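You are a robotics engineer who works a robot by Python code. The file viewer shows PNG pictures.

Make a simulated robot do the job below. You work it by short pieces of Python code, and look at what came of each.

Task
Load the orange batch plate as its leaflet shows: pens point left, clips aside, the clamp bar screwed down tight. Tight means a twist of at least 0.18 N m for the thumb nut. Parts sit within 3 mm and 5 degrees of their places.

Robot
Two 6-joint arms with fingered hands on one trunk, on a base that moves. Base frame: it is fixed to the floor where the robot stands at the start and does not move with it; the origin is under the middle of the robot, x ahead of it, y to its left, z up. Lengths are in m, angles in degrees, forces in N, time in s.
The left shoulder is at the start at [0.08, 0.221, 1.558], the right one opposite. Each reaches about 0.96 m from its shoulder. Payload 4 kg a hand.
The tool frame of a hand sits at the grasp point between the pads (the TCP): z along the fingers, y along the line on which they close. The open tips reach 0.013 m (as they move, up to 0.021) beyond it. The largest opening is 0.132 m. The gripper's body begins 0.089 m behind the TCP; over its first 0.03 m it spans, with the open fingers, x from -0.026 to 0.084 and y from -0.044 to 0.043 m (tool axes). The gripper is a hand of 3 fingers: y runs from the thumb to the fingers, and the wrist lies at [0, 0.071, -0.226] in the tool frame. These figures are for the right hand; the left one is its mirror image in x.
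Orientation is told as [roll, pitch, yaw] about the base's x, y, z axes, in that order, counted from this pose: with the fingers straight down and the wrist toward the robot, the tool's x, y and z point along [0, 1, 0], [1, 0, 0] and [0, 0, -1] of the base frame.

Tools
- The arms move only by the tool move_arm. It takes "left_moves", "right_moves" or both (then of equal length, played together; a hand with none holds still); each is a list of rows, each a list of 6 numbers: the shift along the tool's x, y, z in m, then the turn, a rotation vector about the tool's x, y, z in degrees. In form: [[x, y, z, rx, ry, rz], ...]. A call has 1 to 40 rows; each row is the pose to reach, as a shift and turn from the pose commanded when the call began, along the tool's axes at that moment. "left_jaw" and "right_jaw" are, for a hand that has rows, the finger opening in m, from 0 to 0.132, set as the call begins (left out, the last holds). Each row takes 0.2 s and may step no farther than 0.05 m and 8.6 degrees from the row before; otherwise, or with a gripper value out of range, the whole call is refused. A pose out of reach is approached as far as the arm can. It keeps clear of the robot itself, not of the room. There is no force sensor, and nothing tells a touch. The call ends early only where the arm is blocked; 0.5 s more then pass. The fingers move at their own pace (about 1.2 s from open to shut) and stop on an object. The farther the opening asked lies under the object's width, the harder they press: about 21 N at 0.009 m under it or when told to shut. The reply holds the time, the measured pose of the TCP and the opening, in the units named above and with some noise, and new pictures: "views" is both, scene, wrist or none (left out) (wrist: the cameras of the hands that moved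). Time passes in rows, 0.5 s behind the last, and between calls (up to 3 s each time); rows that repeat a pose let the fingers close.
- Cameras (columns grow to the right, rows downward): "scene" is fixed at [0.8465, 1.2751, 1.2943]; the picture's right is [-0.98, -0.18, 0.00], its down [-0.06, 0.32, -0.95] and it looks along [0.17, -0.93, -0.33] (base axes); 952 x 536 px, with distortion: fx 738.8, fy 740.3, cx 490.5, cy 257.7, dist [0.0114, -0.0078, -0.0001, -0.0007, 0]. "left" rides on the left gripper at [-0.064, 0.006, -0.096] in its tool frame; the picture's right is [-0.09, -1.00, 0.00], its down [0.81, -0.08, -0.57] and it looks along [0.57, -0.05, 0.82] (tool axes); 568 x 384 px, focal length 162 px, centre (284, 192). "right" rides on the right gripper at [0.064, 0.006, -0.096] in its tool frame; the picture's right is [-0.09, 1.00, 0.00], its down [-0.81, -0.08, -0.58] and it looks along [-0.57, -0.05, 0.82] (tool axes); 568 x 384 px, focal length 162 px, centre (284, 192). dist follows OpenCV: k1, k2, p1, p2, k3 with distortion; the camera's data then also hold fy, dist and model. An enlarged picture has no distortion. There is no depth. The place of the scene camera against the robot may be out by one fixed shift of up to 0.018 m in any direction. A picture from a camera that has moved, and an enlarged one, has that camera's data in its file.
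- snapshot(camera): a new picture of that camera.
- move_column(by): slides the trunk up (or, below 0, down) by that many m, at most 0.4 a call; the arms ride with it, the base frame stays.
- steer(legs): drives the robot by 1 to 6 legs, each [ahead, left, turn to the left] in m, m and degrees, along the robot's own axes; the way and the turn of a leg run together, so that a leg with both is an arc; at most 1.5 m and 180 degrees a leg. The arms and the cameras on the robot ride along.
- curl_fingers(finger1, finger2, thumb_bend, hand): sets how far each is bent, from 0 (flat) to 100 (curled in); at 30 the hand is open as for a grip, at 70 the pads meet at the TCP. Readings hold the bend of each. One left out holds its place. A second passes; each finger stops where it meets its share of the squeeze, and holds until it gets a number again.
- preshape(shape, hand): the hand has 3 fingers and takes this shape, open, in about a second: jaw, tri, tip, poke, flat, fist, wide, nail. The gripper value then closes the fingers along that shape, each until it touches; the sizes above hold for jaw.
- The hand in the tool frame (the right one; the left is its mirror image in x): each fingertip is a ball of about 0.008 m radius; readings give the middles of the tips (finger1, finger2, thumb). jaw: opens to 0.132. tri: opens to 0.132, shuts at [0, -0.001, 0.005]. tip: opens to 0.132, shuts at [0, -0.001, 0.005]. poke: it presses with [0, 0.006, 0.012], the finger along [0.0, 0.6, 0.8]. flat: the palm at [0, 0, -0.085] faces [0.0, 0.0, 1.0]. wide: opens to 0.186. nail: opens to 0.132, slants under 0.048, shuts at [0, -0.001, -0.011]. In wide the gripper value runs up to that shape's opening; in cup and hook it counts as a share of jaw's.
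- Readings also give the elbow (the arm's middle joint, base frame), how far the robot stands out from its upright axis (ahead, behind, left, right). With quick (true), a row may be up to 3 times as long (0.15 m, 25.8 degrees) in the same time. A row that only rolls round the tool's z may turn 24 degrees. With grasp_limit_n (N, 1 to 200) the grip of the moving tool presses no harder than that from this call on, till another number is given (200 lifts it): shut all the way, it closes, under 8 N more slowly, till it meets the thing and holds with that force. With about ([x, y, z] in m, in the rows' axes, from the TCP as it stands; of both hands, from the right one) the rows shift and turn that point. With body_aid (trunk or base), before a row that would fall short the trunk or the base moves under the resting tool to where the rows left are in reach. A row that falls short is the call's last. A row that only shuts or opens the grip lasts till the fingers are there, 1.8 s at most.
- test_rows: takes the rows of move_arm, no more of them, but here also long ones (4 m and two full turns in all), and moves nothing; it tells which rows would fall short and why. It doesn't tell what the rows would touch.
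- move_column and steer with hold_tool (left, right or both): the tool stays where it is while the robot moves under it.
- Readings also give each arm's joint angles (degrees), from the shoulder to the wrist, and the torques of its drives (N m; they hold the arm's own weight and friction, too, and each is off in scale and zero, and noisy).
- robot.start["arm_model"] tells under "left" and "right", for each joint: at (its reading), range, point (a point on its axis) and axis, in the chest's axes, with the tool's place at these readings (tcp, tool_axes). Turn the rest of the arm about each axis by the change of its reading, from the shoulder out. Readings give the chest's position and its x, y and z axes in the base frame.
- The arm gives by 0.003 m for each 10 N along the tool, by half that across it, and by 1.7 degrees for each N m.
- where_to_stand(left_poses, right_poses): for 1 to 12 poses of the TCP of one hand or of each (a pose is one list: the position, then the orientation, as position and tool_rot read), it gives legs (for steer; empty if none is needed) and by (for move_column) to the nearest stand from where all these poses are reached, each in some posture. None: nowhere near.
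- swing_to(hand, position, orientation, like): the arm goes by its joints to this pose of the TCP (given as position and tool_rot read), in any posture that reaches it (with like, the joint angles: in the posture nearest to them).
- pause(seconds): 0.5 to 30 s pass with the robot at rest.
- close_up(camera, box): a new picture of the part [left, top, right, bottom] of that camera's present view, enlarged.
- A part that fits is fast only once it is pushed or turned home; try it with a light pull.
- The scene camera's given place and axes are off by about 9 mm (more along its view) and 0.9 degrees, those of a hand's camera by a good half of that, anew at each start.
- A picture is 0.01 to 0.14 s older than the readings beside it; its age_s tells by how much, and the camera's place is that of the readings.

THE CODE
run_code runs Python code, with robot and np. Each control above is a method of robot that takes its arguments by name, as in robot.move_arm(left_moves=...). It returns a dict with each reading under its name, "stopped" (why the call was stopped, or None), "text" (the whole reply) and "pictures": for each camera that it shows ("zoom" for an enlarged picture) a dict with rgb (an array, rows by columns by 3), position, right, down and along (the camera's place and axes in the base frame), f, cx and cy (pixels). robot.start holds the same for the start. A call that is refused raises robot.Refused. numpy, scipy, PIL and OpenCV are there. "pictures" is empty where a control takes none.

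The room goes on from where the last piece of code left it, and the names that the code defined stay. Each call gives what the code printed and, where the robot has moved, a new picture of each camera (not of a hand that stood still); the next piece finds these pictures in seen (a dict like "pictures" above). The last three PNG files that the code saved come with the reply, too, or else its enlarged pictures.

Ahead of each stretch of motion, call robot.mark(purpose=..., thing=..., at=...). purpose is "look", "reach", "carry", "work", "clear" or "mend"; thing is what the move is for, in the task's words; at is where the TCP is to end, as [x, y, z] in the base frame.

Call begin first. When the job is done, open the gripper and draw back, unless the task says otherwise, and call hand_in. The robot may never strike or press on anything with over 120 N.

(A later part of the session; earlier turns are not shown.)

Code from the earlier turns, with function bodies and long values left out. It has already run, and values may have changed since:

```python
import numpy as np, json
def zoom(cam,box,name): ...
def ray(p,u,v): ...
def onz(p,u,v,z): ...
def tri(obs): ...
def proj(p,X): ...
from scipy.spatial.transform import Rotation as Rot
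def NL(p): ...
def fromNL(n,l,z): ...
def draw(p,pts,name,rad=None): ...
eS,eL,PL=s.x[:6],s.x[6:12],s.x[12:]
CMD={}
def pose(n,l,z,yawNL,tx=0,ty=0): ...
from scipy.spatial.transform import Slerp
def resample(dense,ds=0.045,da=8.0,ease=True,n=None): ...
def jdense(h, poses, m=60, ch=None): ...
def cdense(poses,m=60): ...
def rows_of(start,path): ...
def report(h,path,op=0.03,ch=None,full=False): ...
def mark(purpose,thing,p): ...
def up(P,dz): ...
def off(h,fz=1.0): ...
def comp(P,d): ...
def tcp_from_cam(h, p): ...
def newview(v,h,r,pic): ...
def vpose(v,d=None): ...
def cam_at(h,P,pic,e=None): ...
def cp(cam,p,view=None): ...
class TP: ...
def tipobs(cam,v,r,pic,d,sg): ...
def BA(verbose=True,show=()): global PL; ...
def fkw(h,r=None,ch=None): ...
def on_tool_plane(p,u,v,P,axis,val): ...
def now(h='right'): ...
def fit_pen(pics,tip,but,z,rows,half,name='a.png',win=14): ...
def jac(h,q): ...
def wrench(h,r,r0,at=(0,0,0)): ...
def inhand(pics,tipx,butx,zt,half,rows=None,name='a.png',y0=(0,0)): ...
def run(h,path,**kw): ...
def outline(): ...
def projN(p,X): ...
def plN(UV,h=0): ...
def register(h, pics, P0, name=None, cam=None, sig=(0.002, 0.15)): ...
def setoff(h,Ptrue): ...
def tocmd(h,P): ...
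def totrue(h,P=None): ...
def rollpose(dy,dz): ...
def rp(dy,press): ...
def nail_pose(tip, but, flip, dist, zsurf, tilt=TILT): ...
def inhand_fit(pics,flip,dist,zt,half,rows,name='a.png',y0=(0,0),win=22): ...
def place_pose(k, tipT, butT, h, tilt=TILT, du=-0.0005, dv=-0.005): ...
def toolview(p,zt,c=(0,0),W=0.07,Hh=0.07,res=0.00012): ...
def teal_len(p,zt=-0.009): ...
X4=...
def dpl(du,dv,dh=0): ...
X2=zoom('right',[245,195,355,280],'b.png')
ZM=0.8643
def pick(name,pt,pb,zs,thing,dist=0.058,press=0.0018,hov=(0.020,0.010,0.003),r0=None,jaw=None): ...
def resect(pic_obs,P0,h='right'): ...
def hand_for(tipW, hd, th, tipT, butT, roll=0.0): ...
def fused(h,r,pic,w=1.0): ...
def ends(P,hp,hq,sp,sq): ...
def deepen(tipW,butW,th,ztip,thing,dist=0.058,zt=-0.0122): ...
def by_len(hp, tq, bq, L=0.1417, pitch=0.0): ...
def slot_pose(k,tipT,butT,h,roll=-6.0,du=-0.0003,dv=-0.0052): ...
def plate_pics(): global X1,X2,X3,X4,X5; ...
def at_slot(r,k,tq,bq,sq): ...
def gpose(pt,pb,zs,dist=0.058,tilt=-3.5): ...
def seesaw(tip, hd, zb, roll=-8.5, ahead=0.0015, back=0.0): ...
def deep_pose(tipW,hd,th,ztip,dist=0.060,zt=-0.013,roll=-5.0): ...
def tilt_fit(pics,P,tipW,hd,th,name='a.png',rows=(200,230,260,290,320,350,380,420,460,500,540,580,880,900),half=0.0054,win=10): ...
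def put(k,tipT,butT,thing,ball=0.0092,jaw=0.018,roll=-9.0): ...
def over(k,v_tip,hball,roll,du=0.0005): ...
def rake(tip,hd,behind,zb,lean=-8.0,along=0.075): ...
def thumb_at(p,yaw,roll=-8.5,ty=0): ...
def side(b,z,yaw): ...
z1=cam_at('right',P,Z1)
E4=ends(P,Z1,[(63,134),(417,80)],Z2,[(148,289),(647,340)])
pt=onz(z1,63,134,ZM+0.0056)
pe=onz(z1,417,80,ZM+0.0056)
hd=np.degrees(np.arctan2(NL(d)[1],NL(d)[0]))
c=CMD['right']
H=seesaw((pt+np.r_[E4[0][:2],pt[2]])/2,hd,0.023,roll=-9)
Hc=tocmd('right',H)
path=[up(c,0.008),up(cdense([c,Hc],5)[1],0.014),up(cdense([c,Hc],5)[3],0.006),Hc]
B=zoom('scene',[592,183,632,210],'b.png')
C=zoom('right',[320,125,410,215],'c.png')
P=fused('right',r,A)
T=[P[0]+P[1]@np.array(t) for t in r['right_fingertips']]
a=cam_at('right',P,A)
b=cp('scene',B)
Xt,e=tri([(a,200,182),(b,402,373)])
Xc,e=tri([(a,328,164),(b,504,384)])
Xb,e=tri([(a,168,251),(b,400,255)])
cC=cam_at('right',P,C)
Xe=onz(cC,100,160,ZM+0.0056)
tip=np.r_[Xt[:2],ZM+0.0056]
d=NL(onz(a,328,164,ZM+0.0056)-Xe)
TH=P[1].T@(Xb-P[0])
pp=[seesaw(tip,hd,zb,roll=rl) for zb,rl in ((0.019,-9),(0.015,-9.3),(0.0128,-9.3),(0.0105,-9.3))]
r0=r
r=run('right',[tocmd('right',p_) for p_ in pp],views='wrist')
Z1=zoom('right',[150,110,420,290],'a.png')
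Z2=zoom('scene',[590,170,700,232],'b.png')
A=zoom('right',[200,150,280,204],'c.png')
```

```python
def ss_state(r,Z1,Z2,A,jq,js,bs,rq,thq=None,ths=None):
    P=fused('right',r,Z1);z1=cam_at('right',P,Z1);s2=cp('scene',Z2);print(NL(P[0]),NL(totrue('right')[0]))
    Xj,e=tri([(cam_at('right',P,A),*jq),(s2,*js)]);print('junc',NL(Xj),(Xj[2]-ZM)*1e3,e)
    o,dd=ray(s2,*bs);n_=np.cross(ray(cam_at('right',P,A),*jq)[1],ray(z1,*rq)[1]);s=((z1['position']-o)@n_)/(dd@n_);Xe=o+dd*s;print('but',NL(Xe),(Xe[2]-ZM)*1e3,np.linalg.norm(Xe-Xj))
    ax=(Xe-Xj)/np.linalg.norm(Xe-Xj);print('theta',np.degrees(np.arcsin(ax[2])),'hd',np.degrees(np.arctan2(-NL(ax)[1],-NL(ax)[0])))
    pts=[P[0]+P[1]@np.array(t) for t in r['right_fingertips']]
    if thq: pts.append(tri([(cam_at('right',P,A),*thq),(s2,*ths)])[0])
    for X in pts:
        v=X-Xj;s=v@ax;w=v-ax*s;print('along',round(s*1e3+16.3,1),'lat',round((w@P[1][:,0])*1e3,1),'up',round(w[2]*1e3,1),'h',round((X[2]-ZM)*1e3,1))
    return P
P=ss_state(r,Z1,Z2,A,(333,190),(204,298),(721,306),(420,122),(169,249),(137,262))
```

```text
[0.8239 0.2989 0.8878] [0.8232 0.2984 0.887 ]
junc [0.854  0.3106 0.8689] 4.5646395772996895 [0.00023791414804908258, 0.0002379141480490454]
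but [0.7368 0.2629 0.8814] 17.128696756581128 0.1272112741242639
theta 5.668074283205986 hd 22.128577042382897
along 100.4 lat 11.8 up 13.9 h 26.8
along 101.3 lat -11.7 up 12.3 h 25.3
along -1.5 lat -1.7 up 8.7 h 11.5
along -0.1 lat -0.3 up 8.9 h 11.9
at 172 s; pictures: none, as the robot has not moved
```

```python
pp=[seesaw(tip,hd-0.6,zb,roll=-10.0,ahead=0.0012) for zb in (0.0095,0.0085)]
r=run('right',[tocmd('right',p_) for p_ in pp],views='wrist');print(r['right_fingertips'],wrench('right',r,r0)[0])
Z1=zoom('right',[150,110,420,290],'a.png');Z2=zoom('scene',[590,170,700,232],'b.png');A=zoom('right',[200,150,280,204],'c.png')
```

```text
t 172.9 stopped None right [0.8233 0.2987 0.8878] rot [-0.1, -9.6, 166.1] w 0.0849 q [-9.2, 5.2, 0.0, 80.0, 8.4, -55.7, 163.6] trunk 0.029
   err tool [-0.7  1.9 -1.7] [0.57 0.09 0.01]
[[0.0114, 0.05, 0.0047], [-0.0121, 0.0504, 0.0064], [-0.0002, -0.0522, 0.0037]] [-0.2 -0.3 -1.9]
at 173 s; pictures: scene, a.png, b.png, c.png
```

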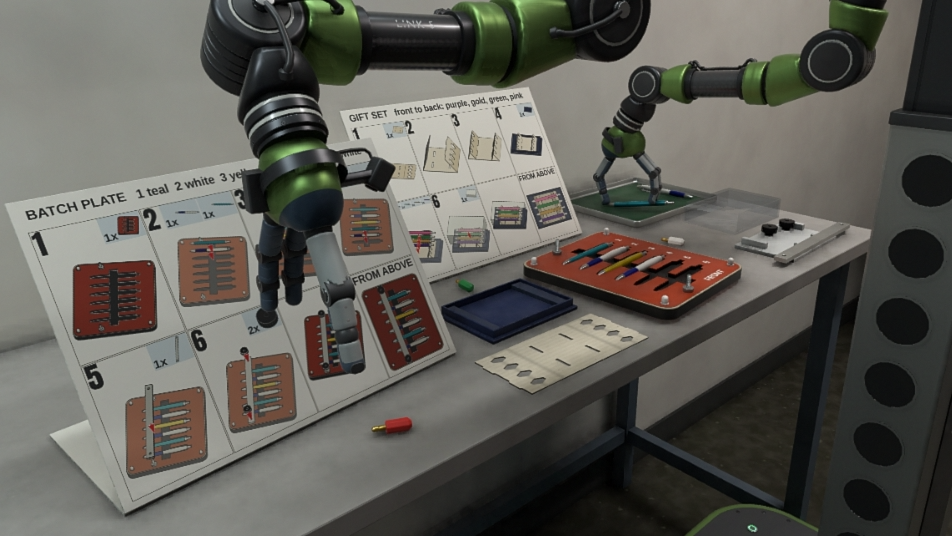

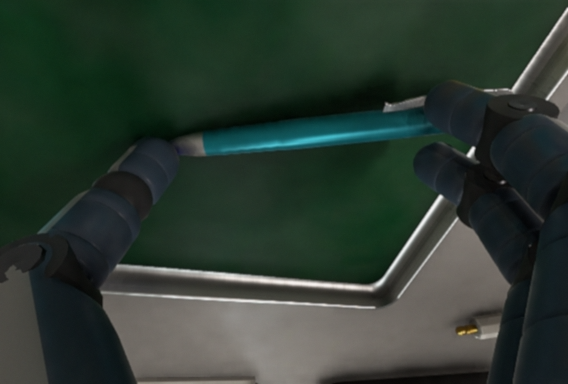

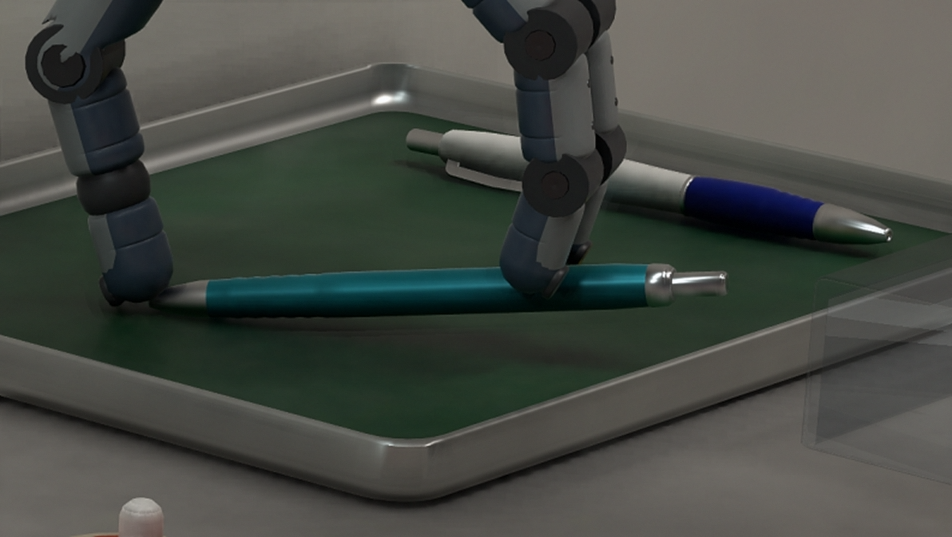

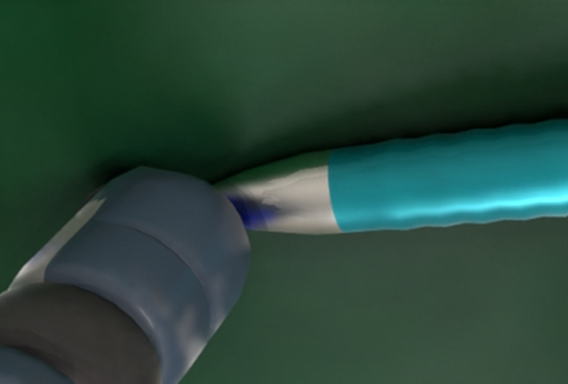

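```python
hd2=hd-0.7
pp=[seesaw(tip,hd2,0.0083,roll=-10.3,ahead=0.0012,back=s) for s in (0.003,0.010,0.018,0.026,0.031,0.034)];report('right',pp,0.085)
mark('work','teal pen',pp[-1][0])
r=run('right',[tocmd('right',p_) for p_ in pp],views='wrist');print(r['right_fingertips'],wrench('right',r,r0)[0])
Z1=zoom('right',[150,110,420,290],'a.png');Z2=zoom('scene',[595,170,705,232],'b.png')
```

```text
right 6 rows, joint margin 8.6 {'wall': 0.092, 'leaf2': 0.138, 'leaf1': 0.647, 'box': 0.026, 'nuts': 0.173, 'studs': 0.332}
t 174.9 stopped None right [0.7921 0.2859 0.8871] rot [-0.3, -10.3, 166.2] w 0.0845 q [-8.0, 0.4, 0.0, 85.6, 9.1, -57.3, 162.3] trunk 0.029
   err tool [-0.9  1.6 -1. ] [ 0.17 -0.07 -0.19]
[[0.0114, 0.05, 0.0047], [-0.0121, 0.0504, 0.0064], [-0.0002, -0.0522, 0.0037]] [-0.2 -1.2 -1. ]
at 176 s; pictures: scene, right, a.png, b.png
```

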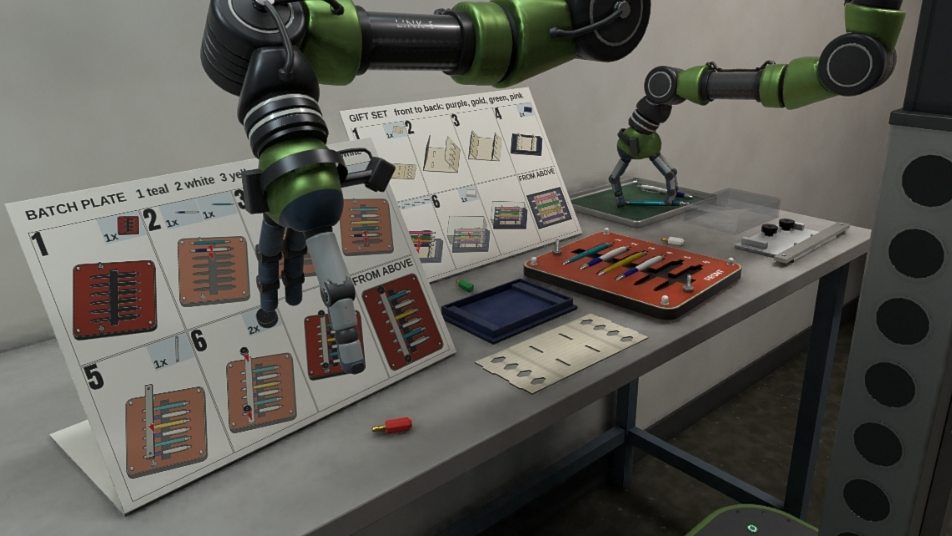

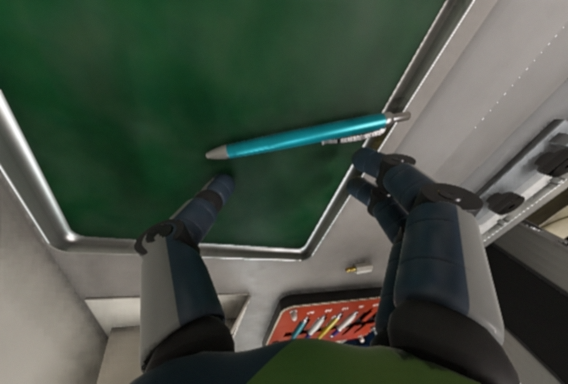

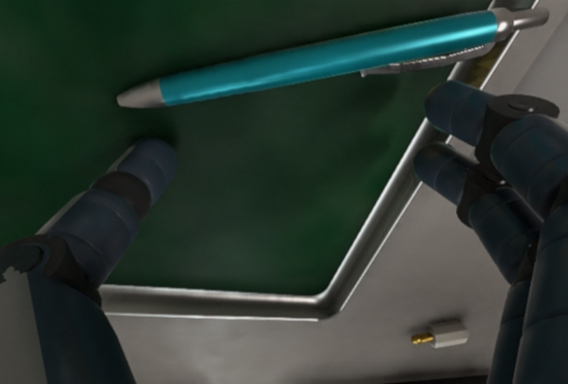

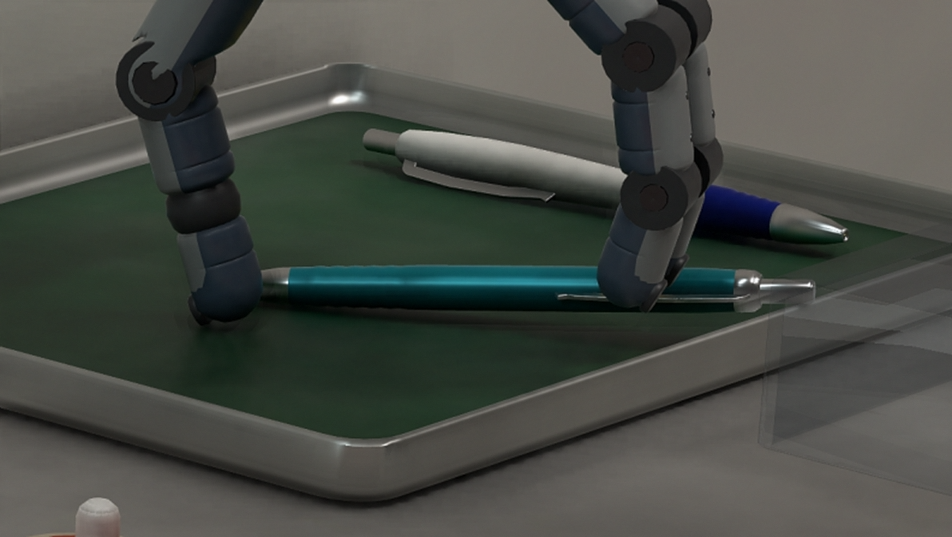

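```python
P=fused('right',r,Z1);z1=cam_at('right',P,Z1);s2=cp('scene',Z2);print(NL(P[0]),NL(totrue('right')[0]))
E4=ends(P,Z1,[(162,92),(496,26),(547,16)],Z2,[(289,284),(736,290),(812,291)])
d=E4[0]-E4[2];d/=np.linalg.norm(d);pt=E4[0]+d*0.0163;hd=np.degrees(np.arctan2(NL(d)[1],NL(d)[0]));print(NL(pt),hd,np.degrees(np.arcsin(-d[2])),'rim at',(NL(pt)[0]-0.730)/NL(d)[0])
C=zoom('right',[340,90,430,160],'a.png');B=zoom('scene',[660,190,700,215],'b.png')
```

```text
[0.7921 0.2868 0.8864] [0.7915 0.2858 0.8857]
world [0.8384 0.2801 0.8698] above mat 5.5 tool [ 24.  -42.6   9.2] miss 1.3
world [0.7406 0.2313 0.8787] above mat 14.4 tool [31.5 66.4 19.8] miss 1.2
world [0.725  0.2235 0.8798] above mat 15.5 tool [32.6 83.7 21.8] miss 0.2
len 0.10972976590075478
[0.853  0.2874 0.8685] 26.507749425089347 4.533479097517789 rim at 0.13784442020520898
at 176 s; pictures: a.png, b.png
```

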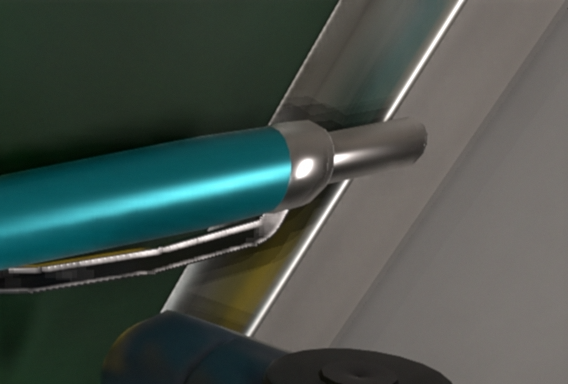

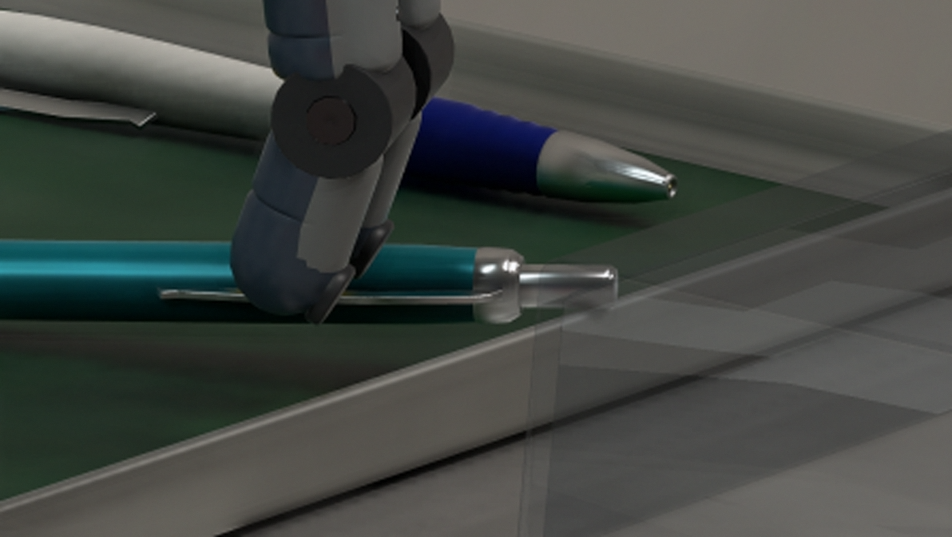

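```python
setoff('right',P)
def lying(pt,hd):
    a=np.radians(hd);return fromNL(np.cos(a),np.sin(a),0),fromNL(np.sin(a),-np.cos(a),0)
d,nb=lying(pt,hd);mid=pt-d*0.062
def top(b,z,lean=-4.0): return thumb_at(np.r_[(mid+nb*b)[:2],ZM+z],hd-90,lean,-4.5)
c=CMD['right'];Hc=tocmd('right',top(0.003,0.033))
vias=[up(c,0.02),pose(0.80,0.262,0.912,-125,-7,-1),pose(0.815,0.228,0.908,-84,-5,-4),Hc]
path=[up(c,0.006),up(c,0.02)]+resample(jdense('right',vias),ease=False,da=8.4);report('right',path,0.085)
print([round((p[0]+p[1]@TH)[2]-ZM,3) for p in path])
mark('mend','teal pen',top(-0.012,0.02)[0])
r=run('right',path,views='wrist')
Z1=zoom('right',[160,60,300,270],'a.png');Z2=zoom('scene',[595,170,705,232],'b.png')
```

```text
right 14 rows, joint margin 8.9 {'wall': 0.053, 'leaf2': 0.155, 'leaf1': 0.658, 'box': 0.028, 'nuts': 0.175, 'studs': 0.337}
[np.float64(0.014), np.float64(0.028), np.float64(0.029), np.float64(0.032), np.float64(0.035), np.float64(0.037), np.float64(0.038), np.float64(0.036), np.float64(0.035), np.float64(0.034), np.float64(0.035), np.float64(0.035), np.float64(0.034), np.float64(0.032)]
t 178.9 stopped None right [0.8219 0.2111 0.9046] rot [-4.7, -3.9, -100.0] w 0.0865 q [6.0, 15.9, 0.0, 68.1, 29.0, -106.5, 61.9] trunk 0.029
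   err tool [-0.5 -0.5 -0.3] [0.09 0.   0.05]
at 179 s; pictures: scene, right, a.png, b.png
```

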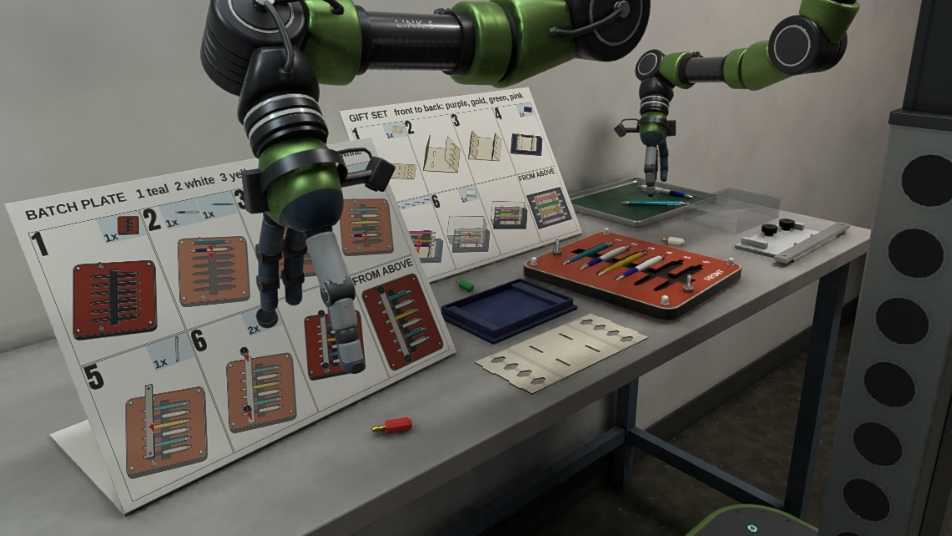

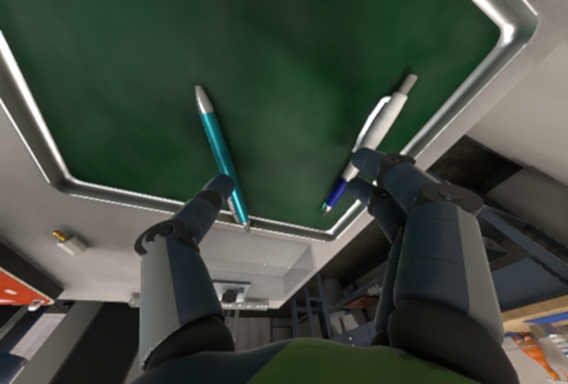

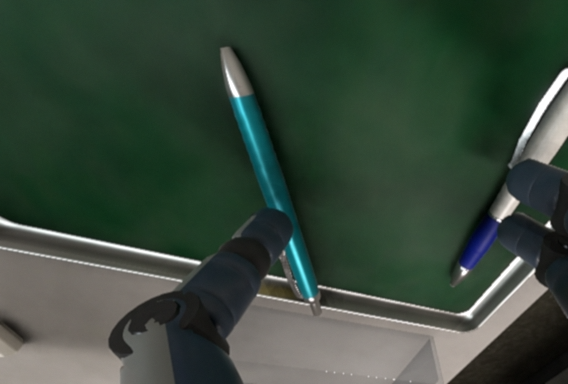

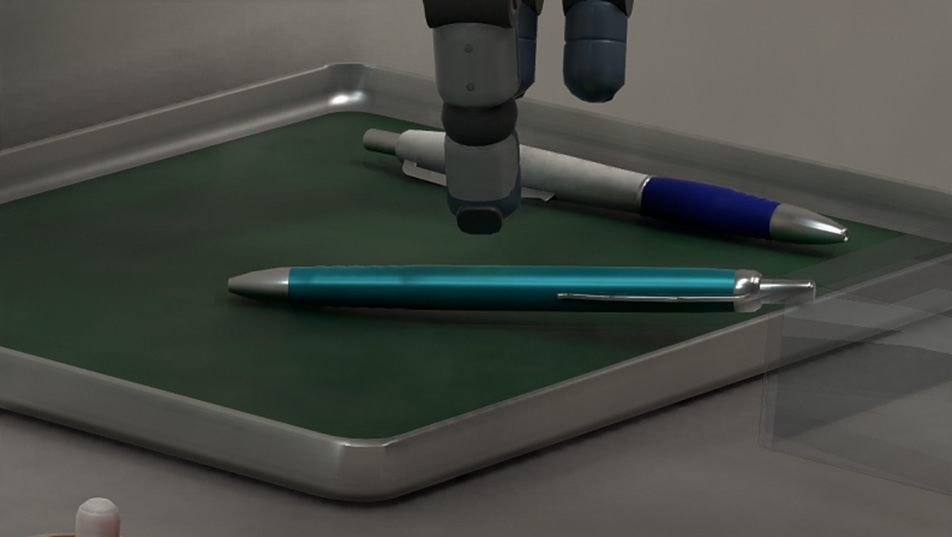

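```python
P=fused('right',r,Z1);z1=cam_at('right',P,Z1);s2=cp('scene',Z2);print(NL(P[0]),NL(totrue('right')[0]))
E4=ends(P,Z1,[(225,48),(242,96),(317,312)],Z2,[(229,285),(289,284),(812,291)])
Xb,e=tri([(z1,271,231),(s2,482,190)]);print('thumb',NL(Xb),e,NL(P[0]+P[1]@TH))
pt=E4[0];d=E4[0]-E4[2];hd=np.degrees(np.arctan2(NL(d)[1],NL(d)[0]));d,nb=lying(pt,hd);mid=pt-d*0.062;print(hd)
setoff('right',P)
def stroke(b0,psi,a0=11.0,re=0.004,h=0.0087,press=0.0022,n=4):
    o=[]
    for s in np.linspace(0,psi,n+1):
        a=np.radians(a0-0.4*s);o.append((b0-re*np.radians(s)+0.0142*np.sin(a),h+0.0142*np.cos(a)-press))
    return [(o[0][0],o[0][1]+0.005)]+o+[(o[-1][0],o[-1][1]+0.003),(o[-1][0]+0.002,o[-1][1]+0.009)]
st=stroke(0.0,90);print(np.round(st,4))
r=run('right',[tocmd('right',top(b,z)) for b,z in st],views='wrist')
Z1=zoom('right',[160,60,300,270],'a.png');Z2=zoom('scene',[595,170,705,232],'b.png')
```

```text
[0.8212 0.2121 0.9047] [0.8209 0.2119 0.905 ]
world [0.8511 0.2873 0.8682] above mat 3.9 tool [ 62.8 -56.3  27.8] miss 0.8
world [0.8376 0.2803 0.8698] above mat 5.5 tool [ 47.5 -56.   27.4] miss 0.0
world [0.7255 0.2237 0.8792] above mat 14.9 tool [-78.4 -54.9  28.2] miss 1.5
len 0.015336273322848518
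thumb [0.7978 0.2582 0.8974] [2.5582061728346318e-05, 2.5582061728108905e-05] [0.7992 0.2572 0.8971]
26.842924852341078
[[ 0.0027  0.0254]
 [ 0.0027  0.0204]
 [-0.0011  0.0207]
 [-0.0049  0.0206]
 [-0.0086  0.0201]
 [-0.0123  0.0194]
 [-0.0123  0.0224]
 [-0.0103  0.0284]]
t 181.0 stopped None right [0.8137 0.2227 0.901 ] rot [-4.6, -4.3, -99.4] w 0.0857 q [4.7, 14.3, 0.0, 69.9, 28.8, -105.9, 62.5] trunk 0.029
   err tool [-0.9 -0.8 -1. ] [-0.23 -0.01 -0.07]
at 181 s; pictures: scene, right, a.png, b.png
```

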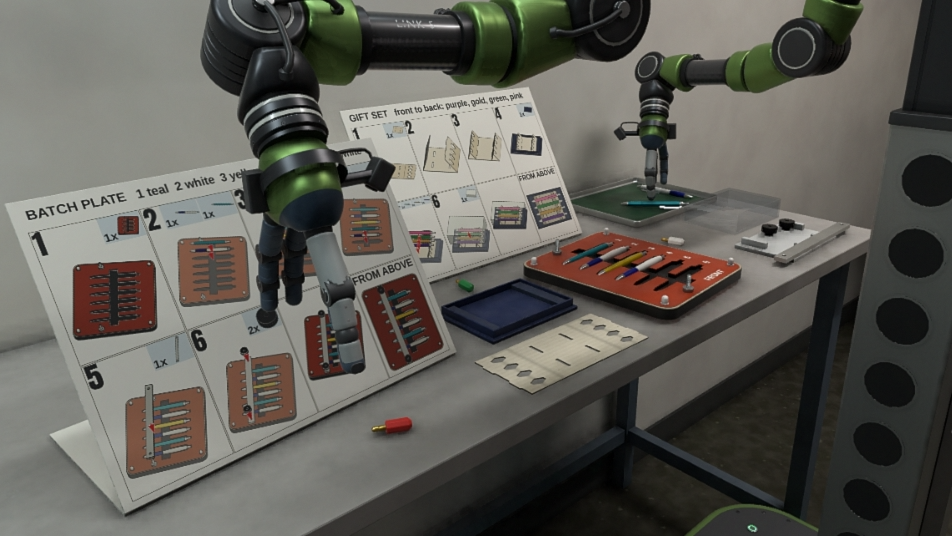

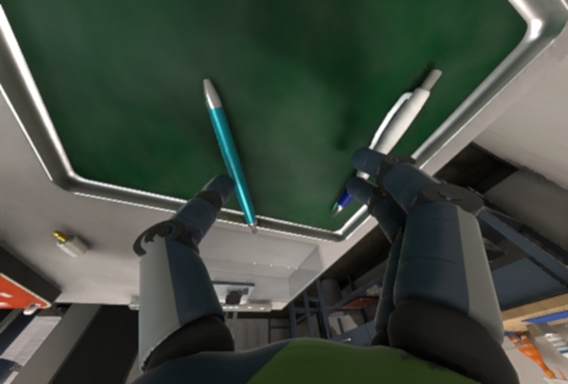

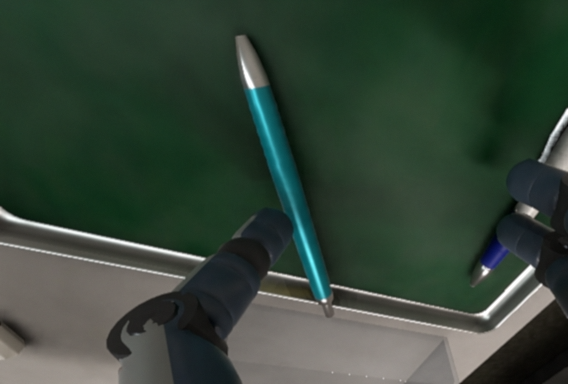

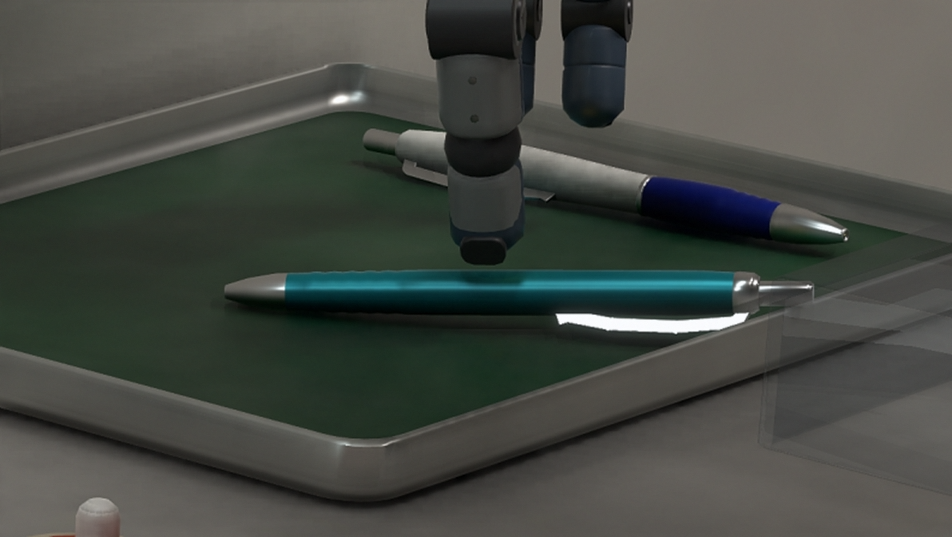

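```python
import inspect
Z1=zoom('right',[160,60,300,270],'a.png');Z2=zoom('scene',[595,170,705,232],'b.png')
P=fused('right',r,Z1);print(NL(P[0]),NL(totrue('right')[0]))
E=ends(P,Z1,[(241,36),(257,88),(330,314)],Z2,[(225,291),(286,288),(811,293)])
```

```text
[0.8137 0.2228 0.9007] [0.8135 0.2235 0.9003]
world [0.8492 0.292  0.8679] above mat 3.6 tool [ 65.2 -47.8  24.2] miss 1.5
world [0.8355 0.2849 0.87  ] above mat 5.7 tool [ 49.7 -47.5  23.3] miss 0.7
world [0.724  0.2265 0.8795] above mat 15.2 tool [-76.5 -45.5  24.1] miss 1.5
len 0.015568744641224678
at 181 s; pictures: a.png, b.png
```

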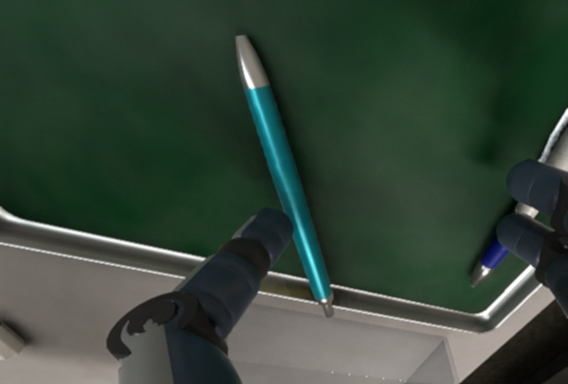

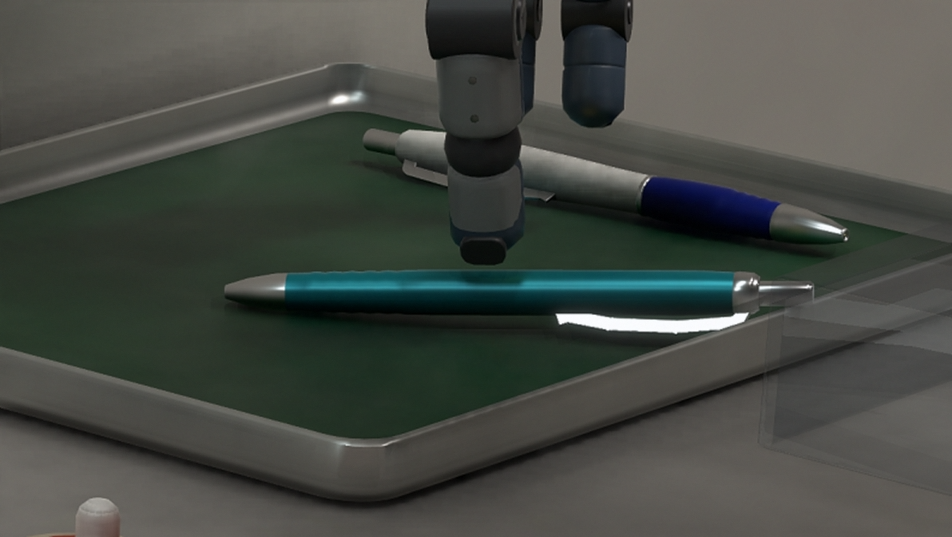

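```python
X3=zoom('scene',[545,205,695,290],'c.png')
from PIL import Image
Image.fromarray(X4['rgb']).save('a.png');Image.fromarray(X2['rgb']).save('b.png')
```

```text
at 181 s; pictures: c.png, a.png, b.png
```

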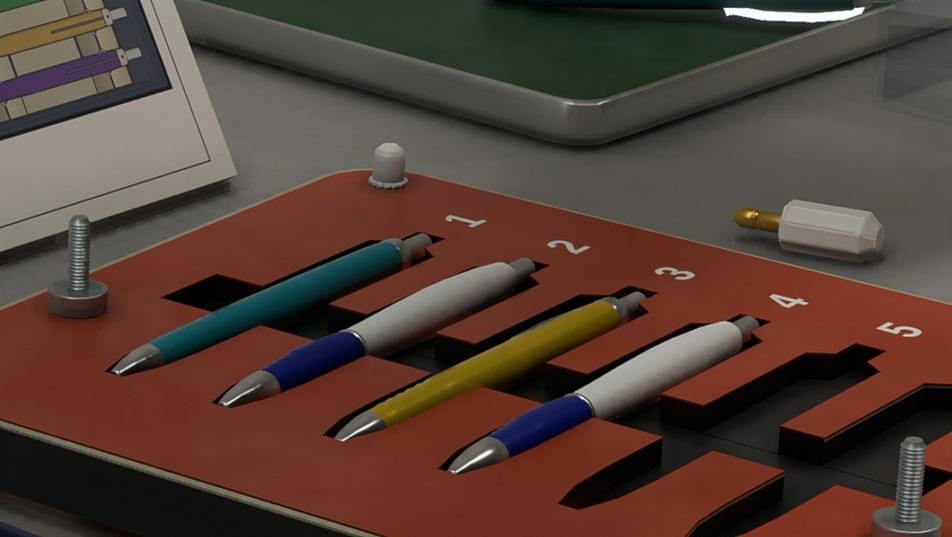

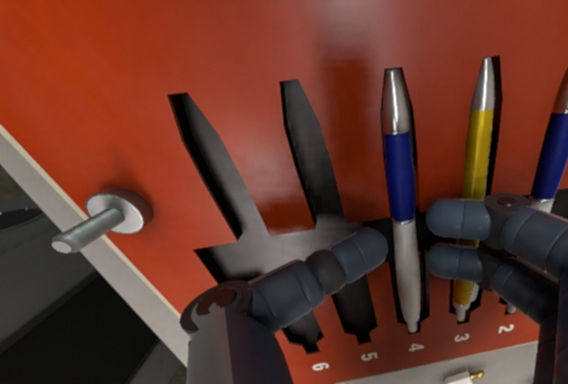

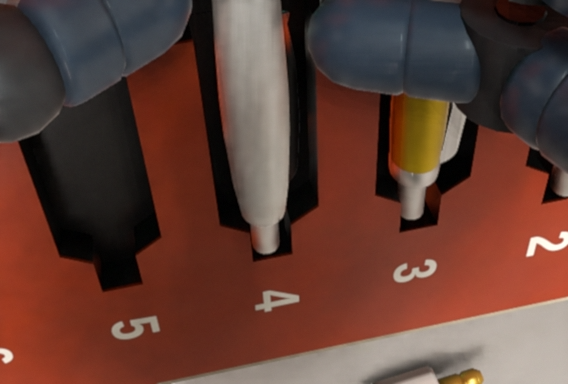

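```python
setoff('right',P)
pt=E[0].copy();v=NL(E[0])-NL(E[2]);hd=np.degrees(np.arctan2(v[1],v[0]));d,nb=lying(pt,hd);mid=pt-d*0.062
print(hd,NL(mid))
th=P[0]+P[1]@TH;print('thumb now b,z',(th-mid)@nb,(th-mid)@d,th[2]-ZM)
S=stroke(0,112,a0=18.0,n=5);print(np.round(np.array(S)*1e3,1))
path=[tocmd('right',top(b,z)) for b,z in S]
print(np.round(rows_of(CMD['right'],path),4))
```

```text
27.636268073296534 [0.7943 0.2632 0.8679]
thumb now b,z -0.0053498124086074255 -0.0005424548885334774 0.028537713575990886
[[  4.4  25. ]
 [  4.4  20. ]
 [  0.7  20.5]
 [ -3.1  20.7]
 [ -6.9  20.5]
 [-10.6  20. ]
 [-14.2  19.2]
 [-14.2  22.2]
 [-12.2  28.2]]
[[ 0.0017  0.0095  0.0043  0.1769  0.1304 -0.7774]
 [ 0.0021  0.0091  0.0093  0.1769  0.1304 -0.7774]
 [ 0.002   0.0054  0.0085  0.1769  0.1304 -0.7774]
 [ 0.0019  0.0017  0.0081  0.1769  0.1304 -0.7774]
 [ 0.0018 -0.0021  0.008   0.1769  0.1304 -0.7774]
 [ 0.0018 -0.0058  0.0082  0.1769  0.1304 -0.7774]
 [ 0.0018 -0.0095  0.0088  0.1769  0.1304 -0.7774]
 [ 0.0016 -0.0093  0.0058  0.1769  0.1304 -0.7774]
 [ 0.0011 -0.0069 -0.      0.1769  0.1304 -0.7774]]
at 181 s; pictures: none, as the robot has not moved
```

```python
mark('mend','teal pen: roll its clip to the side',top(*S[-1])[0])
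r=run('right',path)
Z1=zoom('right',[160,60,300,270],'a.png');Z2=zoom('scene',[595,170,705,232],'b.png')
```

```text
t 183.4 stopped None right [0.8115 0.2296 0.9012] rot [-4.3, -3.7, -99.0] w 0.0857 q [4.0, 14.0, 0.0, 69.9, 29.5, -105.8, 62.6] trunk 0.029
   err tool [-0.9 -1.1 -1.8] [0.16 0.19 0.26]
at 183 s; pictures: scene, right, a.png, b.png
```

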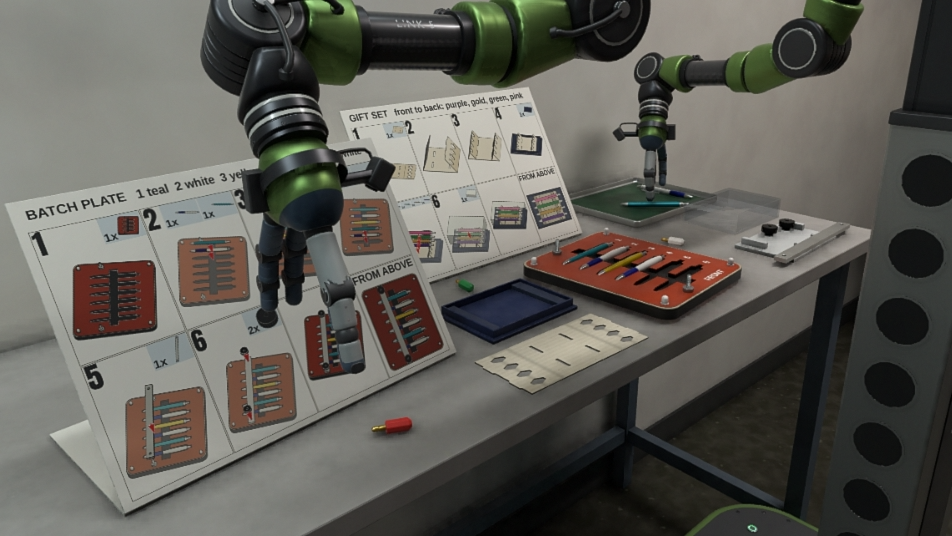

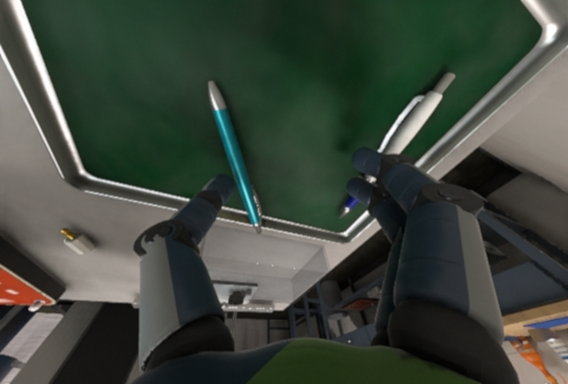

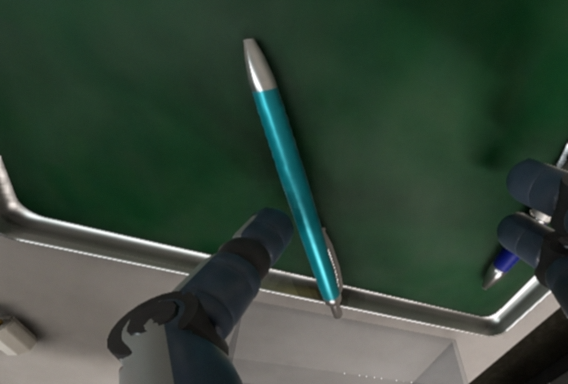

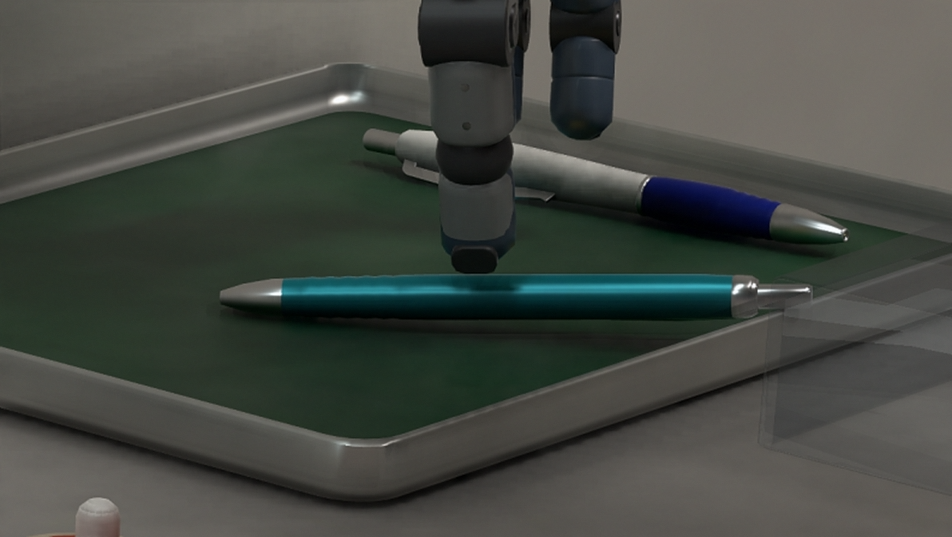

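```python
P=fused('right',r,Z1);print(NL(P[0]),NL(totrue('right')[0]));setoff('right',P)
E=ends(P,Z1,[(249,39),(266,91),(337,316)],Z2,[(221,296),(282,294),(810,296)])
v=NL(E[0])-NL(E[2]);hd=np.degrees(np.arctan2(v[1],v[0]));print(hd,np.degrees(np.arcsin(-v[2]/np.linalg.norm(v))),np.linalg.norm(v))
Z3=robot.close_up(camera='right',box=[190,70,290,245])['pictures']['zoom']
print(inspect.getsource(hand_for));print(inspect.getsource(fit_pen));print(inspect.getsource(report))
```

```text
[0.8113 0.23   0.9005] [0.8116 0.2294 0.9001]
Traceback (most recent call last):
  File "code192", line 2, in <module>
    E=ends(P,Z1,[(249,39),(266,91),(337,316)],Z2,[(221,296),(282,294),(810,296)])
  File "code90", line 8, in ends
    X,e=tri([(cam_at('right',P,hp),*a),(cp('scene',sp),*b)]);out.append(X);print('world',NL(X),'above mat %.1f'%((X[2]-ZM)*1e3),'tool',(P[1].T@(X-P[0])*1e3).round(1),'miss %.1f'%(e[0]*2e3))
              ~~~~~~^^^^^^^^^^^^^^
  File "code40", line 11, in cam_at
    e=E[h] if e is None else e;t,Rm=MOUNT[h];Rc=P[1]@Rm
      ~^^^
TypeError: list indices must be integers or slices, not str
at 183 s; pictures: none, as the robot has not moved
```

```python
import linecache,re,gc
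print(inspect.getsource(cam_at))
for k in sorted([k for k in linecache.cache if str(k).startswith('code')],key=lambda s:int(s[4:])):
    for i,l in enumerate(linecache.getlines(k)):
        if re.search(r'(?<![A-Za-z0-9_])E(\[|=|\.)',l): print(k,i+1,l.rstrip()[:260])
for o in gc.get_objects():
    if isinstance(o,dict) and set(o.keys())<= {'left','right','scene'} and len(o)>=2:
        try:
            if all(isinstance(v,np.ndarray) for v in o.values()): print(o)
        except Exception: pass
```

```text
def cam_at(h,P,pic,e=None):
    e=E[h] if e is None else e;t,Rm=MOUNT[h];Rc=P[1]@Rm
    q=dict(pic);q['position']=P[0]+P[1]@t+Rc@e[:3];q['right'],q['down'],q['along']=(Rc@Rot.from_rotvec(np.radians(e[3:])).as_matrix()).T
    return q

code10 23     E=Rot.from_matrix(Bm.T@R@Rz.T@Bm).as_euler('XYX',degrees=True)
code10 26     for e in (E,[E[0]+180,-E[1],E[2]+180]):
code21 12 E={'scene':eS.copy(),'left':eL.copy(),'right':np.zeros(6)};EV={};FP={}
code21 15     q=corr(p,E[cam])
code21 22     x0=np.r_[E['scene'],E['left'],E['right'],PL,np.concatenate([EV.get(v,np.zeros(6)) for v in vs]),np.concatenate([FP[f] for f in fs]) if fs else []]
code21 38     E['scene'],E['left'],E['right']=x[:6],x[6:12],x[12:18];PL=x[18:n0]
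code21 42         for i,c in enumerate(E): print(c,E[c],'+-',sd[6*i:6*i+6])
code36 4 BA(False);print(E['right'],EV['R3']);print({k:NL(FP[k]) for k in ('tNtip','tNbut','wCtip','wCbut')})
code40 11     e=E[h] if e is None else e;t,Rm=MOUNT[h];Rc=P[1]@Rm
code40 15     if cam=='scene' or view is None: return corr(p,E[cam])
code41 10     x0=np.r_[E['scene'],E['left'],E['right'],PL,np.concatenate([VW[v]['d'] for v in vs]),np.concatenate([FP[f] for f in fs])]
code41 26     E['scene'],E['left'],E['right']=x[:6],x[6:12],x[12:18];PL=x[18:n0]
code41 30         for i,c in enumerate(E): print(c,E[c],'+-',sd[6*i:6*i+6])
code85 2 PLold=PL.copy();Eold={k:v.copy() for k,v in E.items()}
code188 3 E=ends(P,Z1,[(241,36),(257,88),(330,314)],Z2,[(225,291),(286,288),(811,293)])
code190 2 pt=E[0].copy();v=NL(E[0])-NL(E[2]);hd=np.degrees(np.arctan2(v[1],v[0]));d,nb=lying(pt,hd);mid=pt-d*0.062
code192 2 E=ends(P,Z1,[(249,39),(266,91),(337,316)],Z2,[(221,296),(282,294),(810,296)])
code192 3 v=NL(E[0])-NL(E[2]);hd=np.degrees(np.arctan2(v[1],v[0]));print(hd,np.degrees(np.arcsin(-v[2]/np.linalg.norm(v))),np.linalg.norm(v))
at 183 s; pictures: none, as the robot has not moved
```

```python
xs=PL.base;E={'scene':xs[:6].copy(),'left':xs[6:12].copy(),'right':xs[12:18].copy()};E_KEEP={k:v.copy() for k,v in E.items()}
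EN=ends(P,Z1,[(249,39),(266,91),(337,316)],Z2,[(221,296),(282,294),(810,296)])
v=NL(EN[0])-NL(EN[2]);hd=np.degrees(np.arctan2(v[1],v[0]));print(hd,np.degrees(np.arcsin(-v[2]/np.linalg.norm(v))),np.linalg.norm(v))
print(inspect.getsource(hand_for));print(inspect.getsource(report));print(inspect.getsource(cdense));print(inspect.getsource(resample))
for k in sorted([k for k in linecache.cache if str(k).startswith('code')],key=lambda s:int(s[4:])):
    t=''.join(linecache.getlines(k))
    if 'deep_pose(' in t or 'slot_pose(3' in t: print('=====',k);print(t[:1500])
```

```text
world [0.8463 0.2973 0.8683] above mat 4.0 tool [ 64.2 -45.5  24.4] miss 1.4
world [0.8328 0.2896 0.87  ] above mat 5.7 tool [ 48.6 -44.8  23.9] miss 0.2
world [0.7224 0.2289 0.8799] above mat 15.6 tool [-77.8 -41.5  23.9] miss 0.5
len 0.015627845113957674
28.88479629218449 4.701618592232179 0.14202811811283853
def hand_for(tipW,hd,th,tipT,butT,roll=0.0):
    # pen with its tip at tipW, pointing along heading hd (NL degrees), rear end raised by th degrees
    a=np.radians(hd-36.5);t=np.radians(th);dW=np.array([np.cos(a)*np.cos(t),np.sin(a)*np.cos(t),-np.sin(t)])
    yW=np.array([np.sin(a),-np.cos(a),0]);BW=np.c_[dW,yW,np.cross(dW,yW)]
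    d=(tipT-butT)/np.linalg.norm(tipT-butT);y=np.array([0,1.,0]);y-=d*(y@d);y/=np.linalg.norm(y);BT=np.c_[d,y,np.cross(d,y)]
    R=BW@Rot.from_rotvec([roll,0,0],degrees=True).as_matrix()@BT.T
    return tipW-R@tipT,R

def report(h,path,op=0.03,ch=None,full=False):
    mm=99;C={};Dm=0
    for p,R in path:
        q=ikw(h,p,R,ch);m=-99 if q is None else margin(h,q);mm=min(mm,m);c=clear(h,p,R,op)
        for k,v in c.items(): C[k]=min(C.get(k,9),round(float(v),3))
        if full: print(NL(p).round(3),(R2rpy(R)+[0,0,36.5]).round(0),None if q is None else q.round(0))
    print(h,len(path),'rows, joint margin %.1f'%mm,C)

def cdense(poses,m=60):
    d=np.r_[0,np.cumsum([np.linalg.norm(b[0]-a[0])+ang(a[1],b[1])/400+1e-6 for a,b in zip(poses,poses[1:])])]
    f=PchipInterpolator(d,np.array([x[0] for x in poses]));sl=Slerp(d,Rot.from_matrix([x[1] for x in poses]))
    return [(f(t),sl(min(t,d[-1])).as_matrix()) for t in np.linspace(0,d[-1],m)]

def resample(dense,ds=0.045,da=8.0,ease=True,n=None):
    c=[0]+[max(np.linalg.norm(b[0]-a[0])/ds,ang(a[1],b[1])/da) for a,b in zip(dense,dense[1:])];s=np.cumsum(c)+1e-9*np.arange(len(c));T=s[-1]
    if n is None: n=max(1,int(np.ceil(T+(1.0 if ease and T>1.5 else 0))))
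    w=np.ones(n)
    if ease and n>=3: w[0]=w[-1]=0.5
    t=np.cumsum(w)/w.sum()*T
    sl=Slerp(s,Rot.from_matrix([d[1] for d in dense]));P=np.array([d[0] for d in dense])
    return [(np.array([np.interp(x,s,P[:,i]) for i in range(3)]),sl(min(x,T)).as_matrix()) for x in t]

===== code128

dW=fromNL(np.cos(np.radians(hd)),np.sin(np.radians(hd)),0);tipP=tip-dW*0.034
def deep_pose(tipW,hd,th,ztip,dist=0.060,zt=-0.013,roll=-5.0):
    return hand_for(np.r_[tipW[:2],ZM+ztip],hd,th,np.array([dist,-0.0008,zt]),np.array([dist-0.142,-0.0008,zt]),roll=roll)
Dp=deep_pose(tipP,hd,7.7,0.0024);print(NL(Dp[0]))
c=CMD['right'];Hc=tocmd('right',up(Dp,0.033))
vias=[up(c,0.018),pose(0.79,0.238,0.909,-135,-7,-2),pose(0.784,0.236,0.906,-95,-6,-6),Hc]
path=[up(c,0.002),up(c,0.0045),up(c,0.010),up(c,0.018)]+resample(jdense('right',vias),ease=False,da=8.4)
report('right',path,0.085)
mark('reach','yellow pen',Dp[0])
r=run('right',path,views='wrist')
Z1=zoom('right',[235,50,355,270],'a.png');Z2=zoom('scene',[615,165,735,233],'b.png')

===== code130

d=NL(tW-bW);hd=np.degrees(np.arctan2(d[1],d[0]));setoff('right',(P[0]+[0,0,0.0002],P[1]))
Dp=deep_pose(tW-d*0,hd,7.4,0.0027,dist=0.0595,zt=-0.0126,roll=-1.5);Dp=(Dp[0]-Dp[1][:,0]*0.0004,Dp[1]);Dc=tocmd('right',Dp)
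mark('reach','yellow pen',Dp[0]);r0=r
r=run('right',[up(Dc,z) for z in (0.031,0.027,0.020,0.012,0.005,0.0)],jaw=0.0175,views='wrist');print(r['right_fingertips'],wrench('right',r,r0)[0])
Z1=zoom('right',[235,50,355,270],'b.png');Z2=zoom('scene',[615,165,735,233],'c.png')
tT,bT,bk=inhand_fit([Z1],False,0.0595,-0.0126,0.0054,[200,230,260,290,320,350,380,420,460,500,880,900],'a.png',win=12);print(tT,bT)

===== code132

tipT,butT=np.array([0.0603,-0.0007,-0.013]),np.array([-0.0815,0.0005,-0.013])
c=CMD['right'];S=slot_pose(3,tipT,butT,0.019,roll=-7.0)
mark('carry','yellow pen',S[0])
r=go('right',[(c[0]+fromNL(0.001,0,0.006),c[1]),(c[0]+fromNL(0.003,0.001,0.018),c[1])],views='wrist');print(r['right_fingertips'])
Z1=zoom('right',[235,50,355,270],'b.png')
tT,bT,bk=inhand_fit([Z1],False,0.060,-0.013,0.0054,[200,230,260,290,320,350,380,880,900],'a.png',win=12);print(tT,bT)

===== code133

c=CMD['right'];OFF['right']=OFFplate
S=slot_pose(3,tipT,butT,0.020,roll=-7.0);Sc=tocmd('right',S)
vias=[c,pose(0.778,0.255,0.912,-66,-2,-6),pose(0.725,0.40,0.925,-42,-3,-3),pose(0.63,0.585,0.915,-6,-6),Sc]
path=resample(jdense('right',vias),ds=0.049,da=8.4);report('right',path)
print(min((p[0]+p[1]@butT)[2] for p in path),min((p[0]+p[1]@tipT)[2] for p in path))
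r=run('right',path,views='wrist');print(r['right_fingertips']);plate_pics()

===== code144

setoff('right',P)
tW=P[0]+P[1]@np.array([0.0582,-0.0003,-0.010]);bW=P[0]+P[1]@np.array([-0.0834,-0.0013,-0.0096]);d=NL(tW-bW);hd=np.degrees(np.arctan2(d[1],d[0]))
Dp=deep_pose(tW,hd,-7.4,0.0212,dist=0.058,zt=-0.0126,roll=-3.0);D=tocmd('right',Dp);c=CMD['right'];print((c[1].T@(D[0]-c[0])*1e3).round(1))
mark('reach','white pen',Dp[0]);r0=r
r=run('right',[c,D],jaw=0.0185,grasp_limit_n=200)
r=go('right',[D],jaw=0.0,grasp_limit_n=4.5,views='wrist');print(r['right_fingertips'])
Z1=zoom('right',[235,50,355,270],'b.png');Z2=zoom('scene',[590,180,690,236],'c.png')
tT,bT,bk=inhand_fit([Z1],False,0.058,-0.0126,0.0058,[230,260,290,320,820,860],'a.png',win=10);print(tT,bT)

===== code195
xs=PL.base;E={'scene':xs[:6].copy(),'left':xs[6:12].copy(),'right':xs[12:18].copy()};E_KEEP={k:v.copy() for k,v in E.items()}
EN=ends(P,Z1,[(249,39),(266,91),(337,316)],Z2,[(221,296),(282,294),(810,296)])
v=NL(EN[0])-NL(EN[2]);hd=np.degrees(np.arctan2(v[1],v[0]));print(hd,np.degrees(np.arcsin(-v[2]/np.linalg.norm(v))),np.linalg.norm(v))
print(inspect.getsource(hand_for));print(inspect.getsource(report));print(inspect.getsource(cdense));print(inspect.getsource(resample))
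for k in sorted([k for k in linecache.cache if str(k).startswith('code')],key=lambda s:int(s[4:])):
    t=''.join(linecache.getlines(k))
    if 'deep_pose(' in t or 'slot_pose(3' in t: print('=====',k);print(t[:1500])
at 183 s; pictures: none, as the robot has not moved
```

```python
tW=EN[0].copy()
Dp=deep_pose(tW,hd,4.7,0.0036,dist=0.064,zt=-0.0124,roll=-7.0);Dc=tocmd('right',Dp);c=CMD['right'];print(NL(Dp[0]),(c[1].T@(Dc[0]-c[0])*1e3).round(1))
H=up(Dc,0.020);dl=Dc[0]-c[0];dl[2]=0
path=[(c[0]+dl*s+[0,0,z],Slerp([0,1],Rot.from_matrix([c[1],Dc[1]]))(s).as_matrix()) for s,z in [(0.1,0.003),(0.4,0.003),(0.75,0.0),(0.95,-0.006)]]+[H]
print([round(p[0][2],4) for p in path])
mark('reach','teal pen',Dp[0])
r=run('right',path,jaw=0.0175,views='wrist');print(r['right_fingertips'])
Z1=zoom('right',[235,50,355,270],'b.png');Z2=zoom('scene',[595,170,705,232],'c.png')
```

```text
[0.7907 0.264  0.861 ] [  0.5 -42.2  36.9]
[np.float64(0.9024), np.float64(0.9024), np.float64(0.8994), np.float64(0.8934), np.float64(0.8799)]
t 185.1 stopped None right [0.7898 0.2631 0.8816] rot [-4.5, -7.0, -96.8] w 0.0196 q [-1.9, 10.1, 0.0, 72.5, 27.6, -101.5, 64.9] trunk 0.029
   err tool [-1.9 -1.2 -1.7] [-0.01  0.33 -0.04]
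[[0.0119, 0.0164, -0.0122], [-0.0123, 0.0152, -0.0115], [-0.0003, -0.0175, -0.0135]]
at 185 s; pictures: scene, right, b.png, c.png
```

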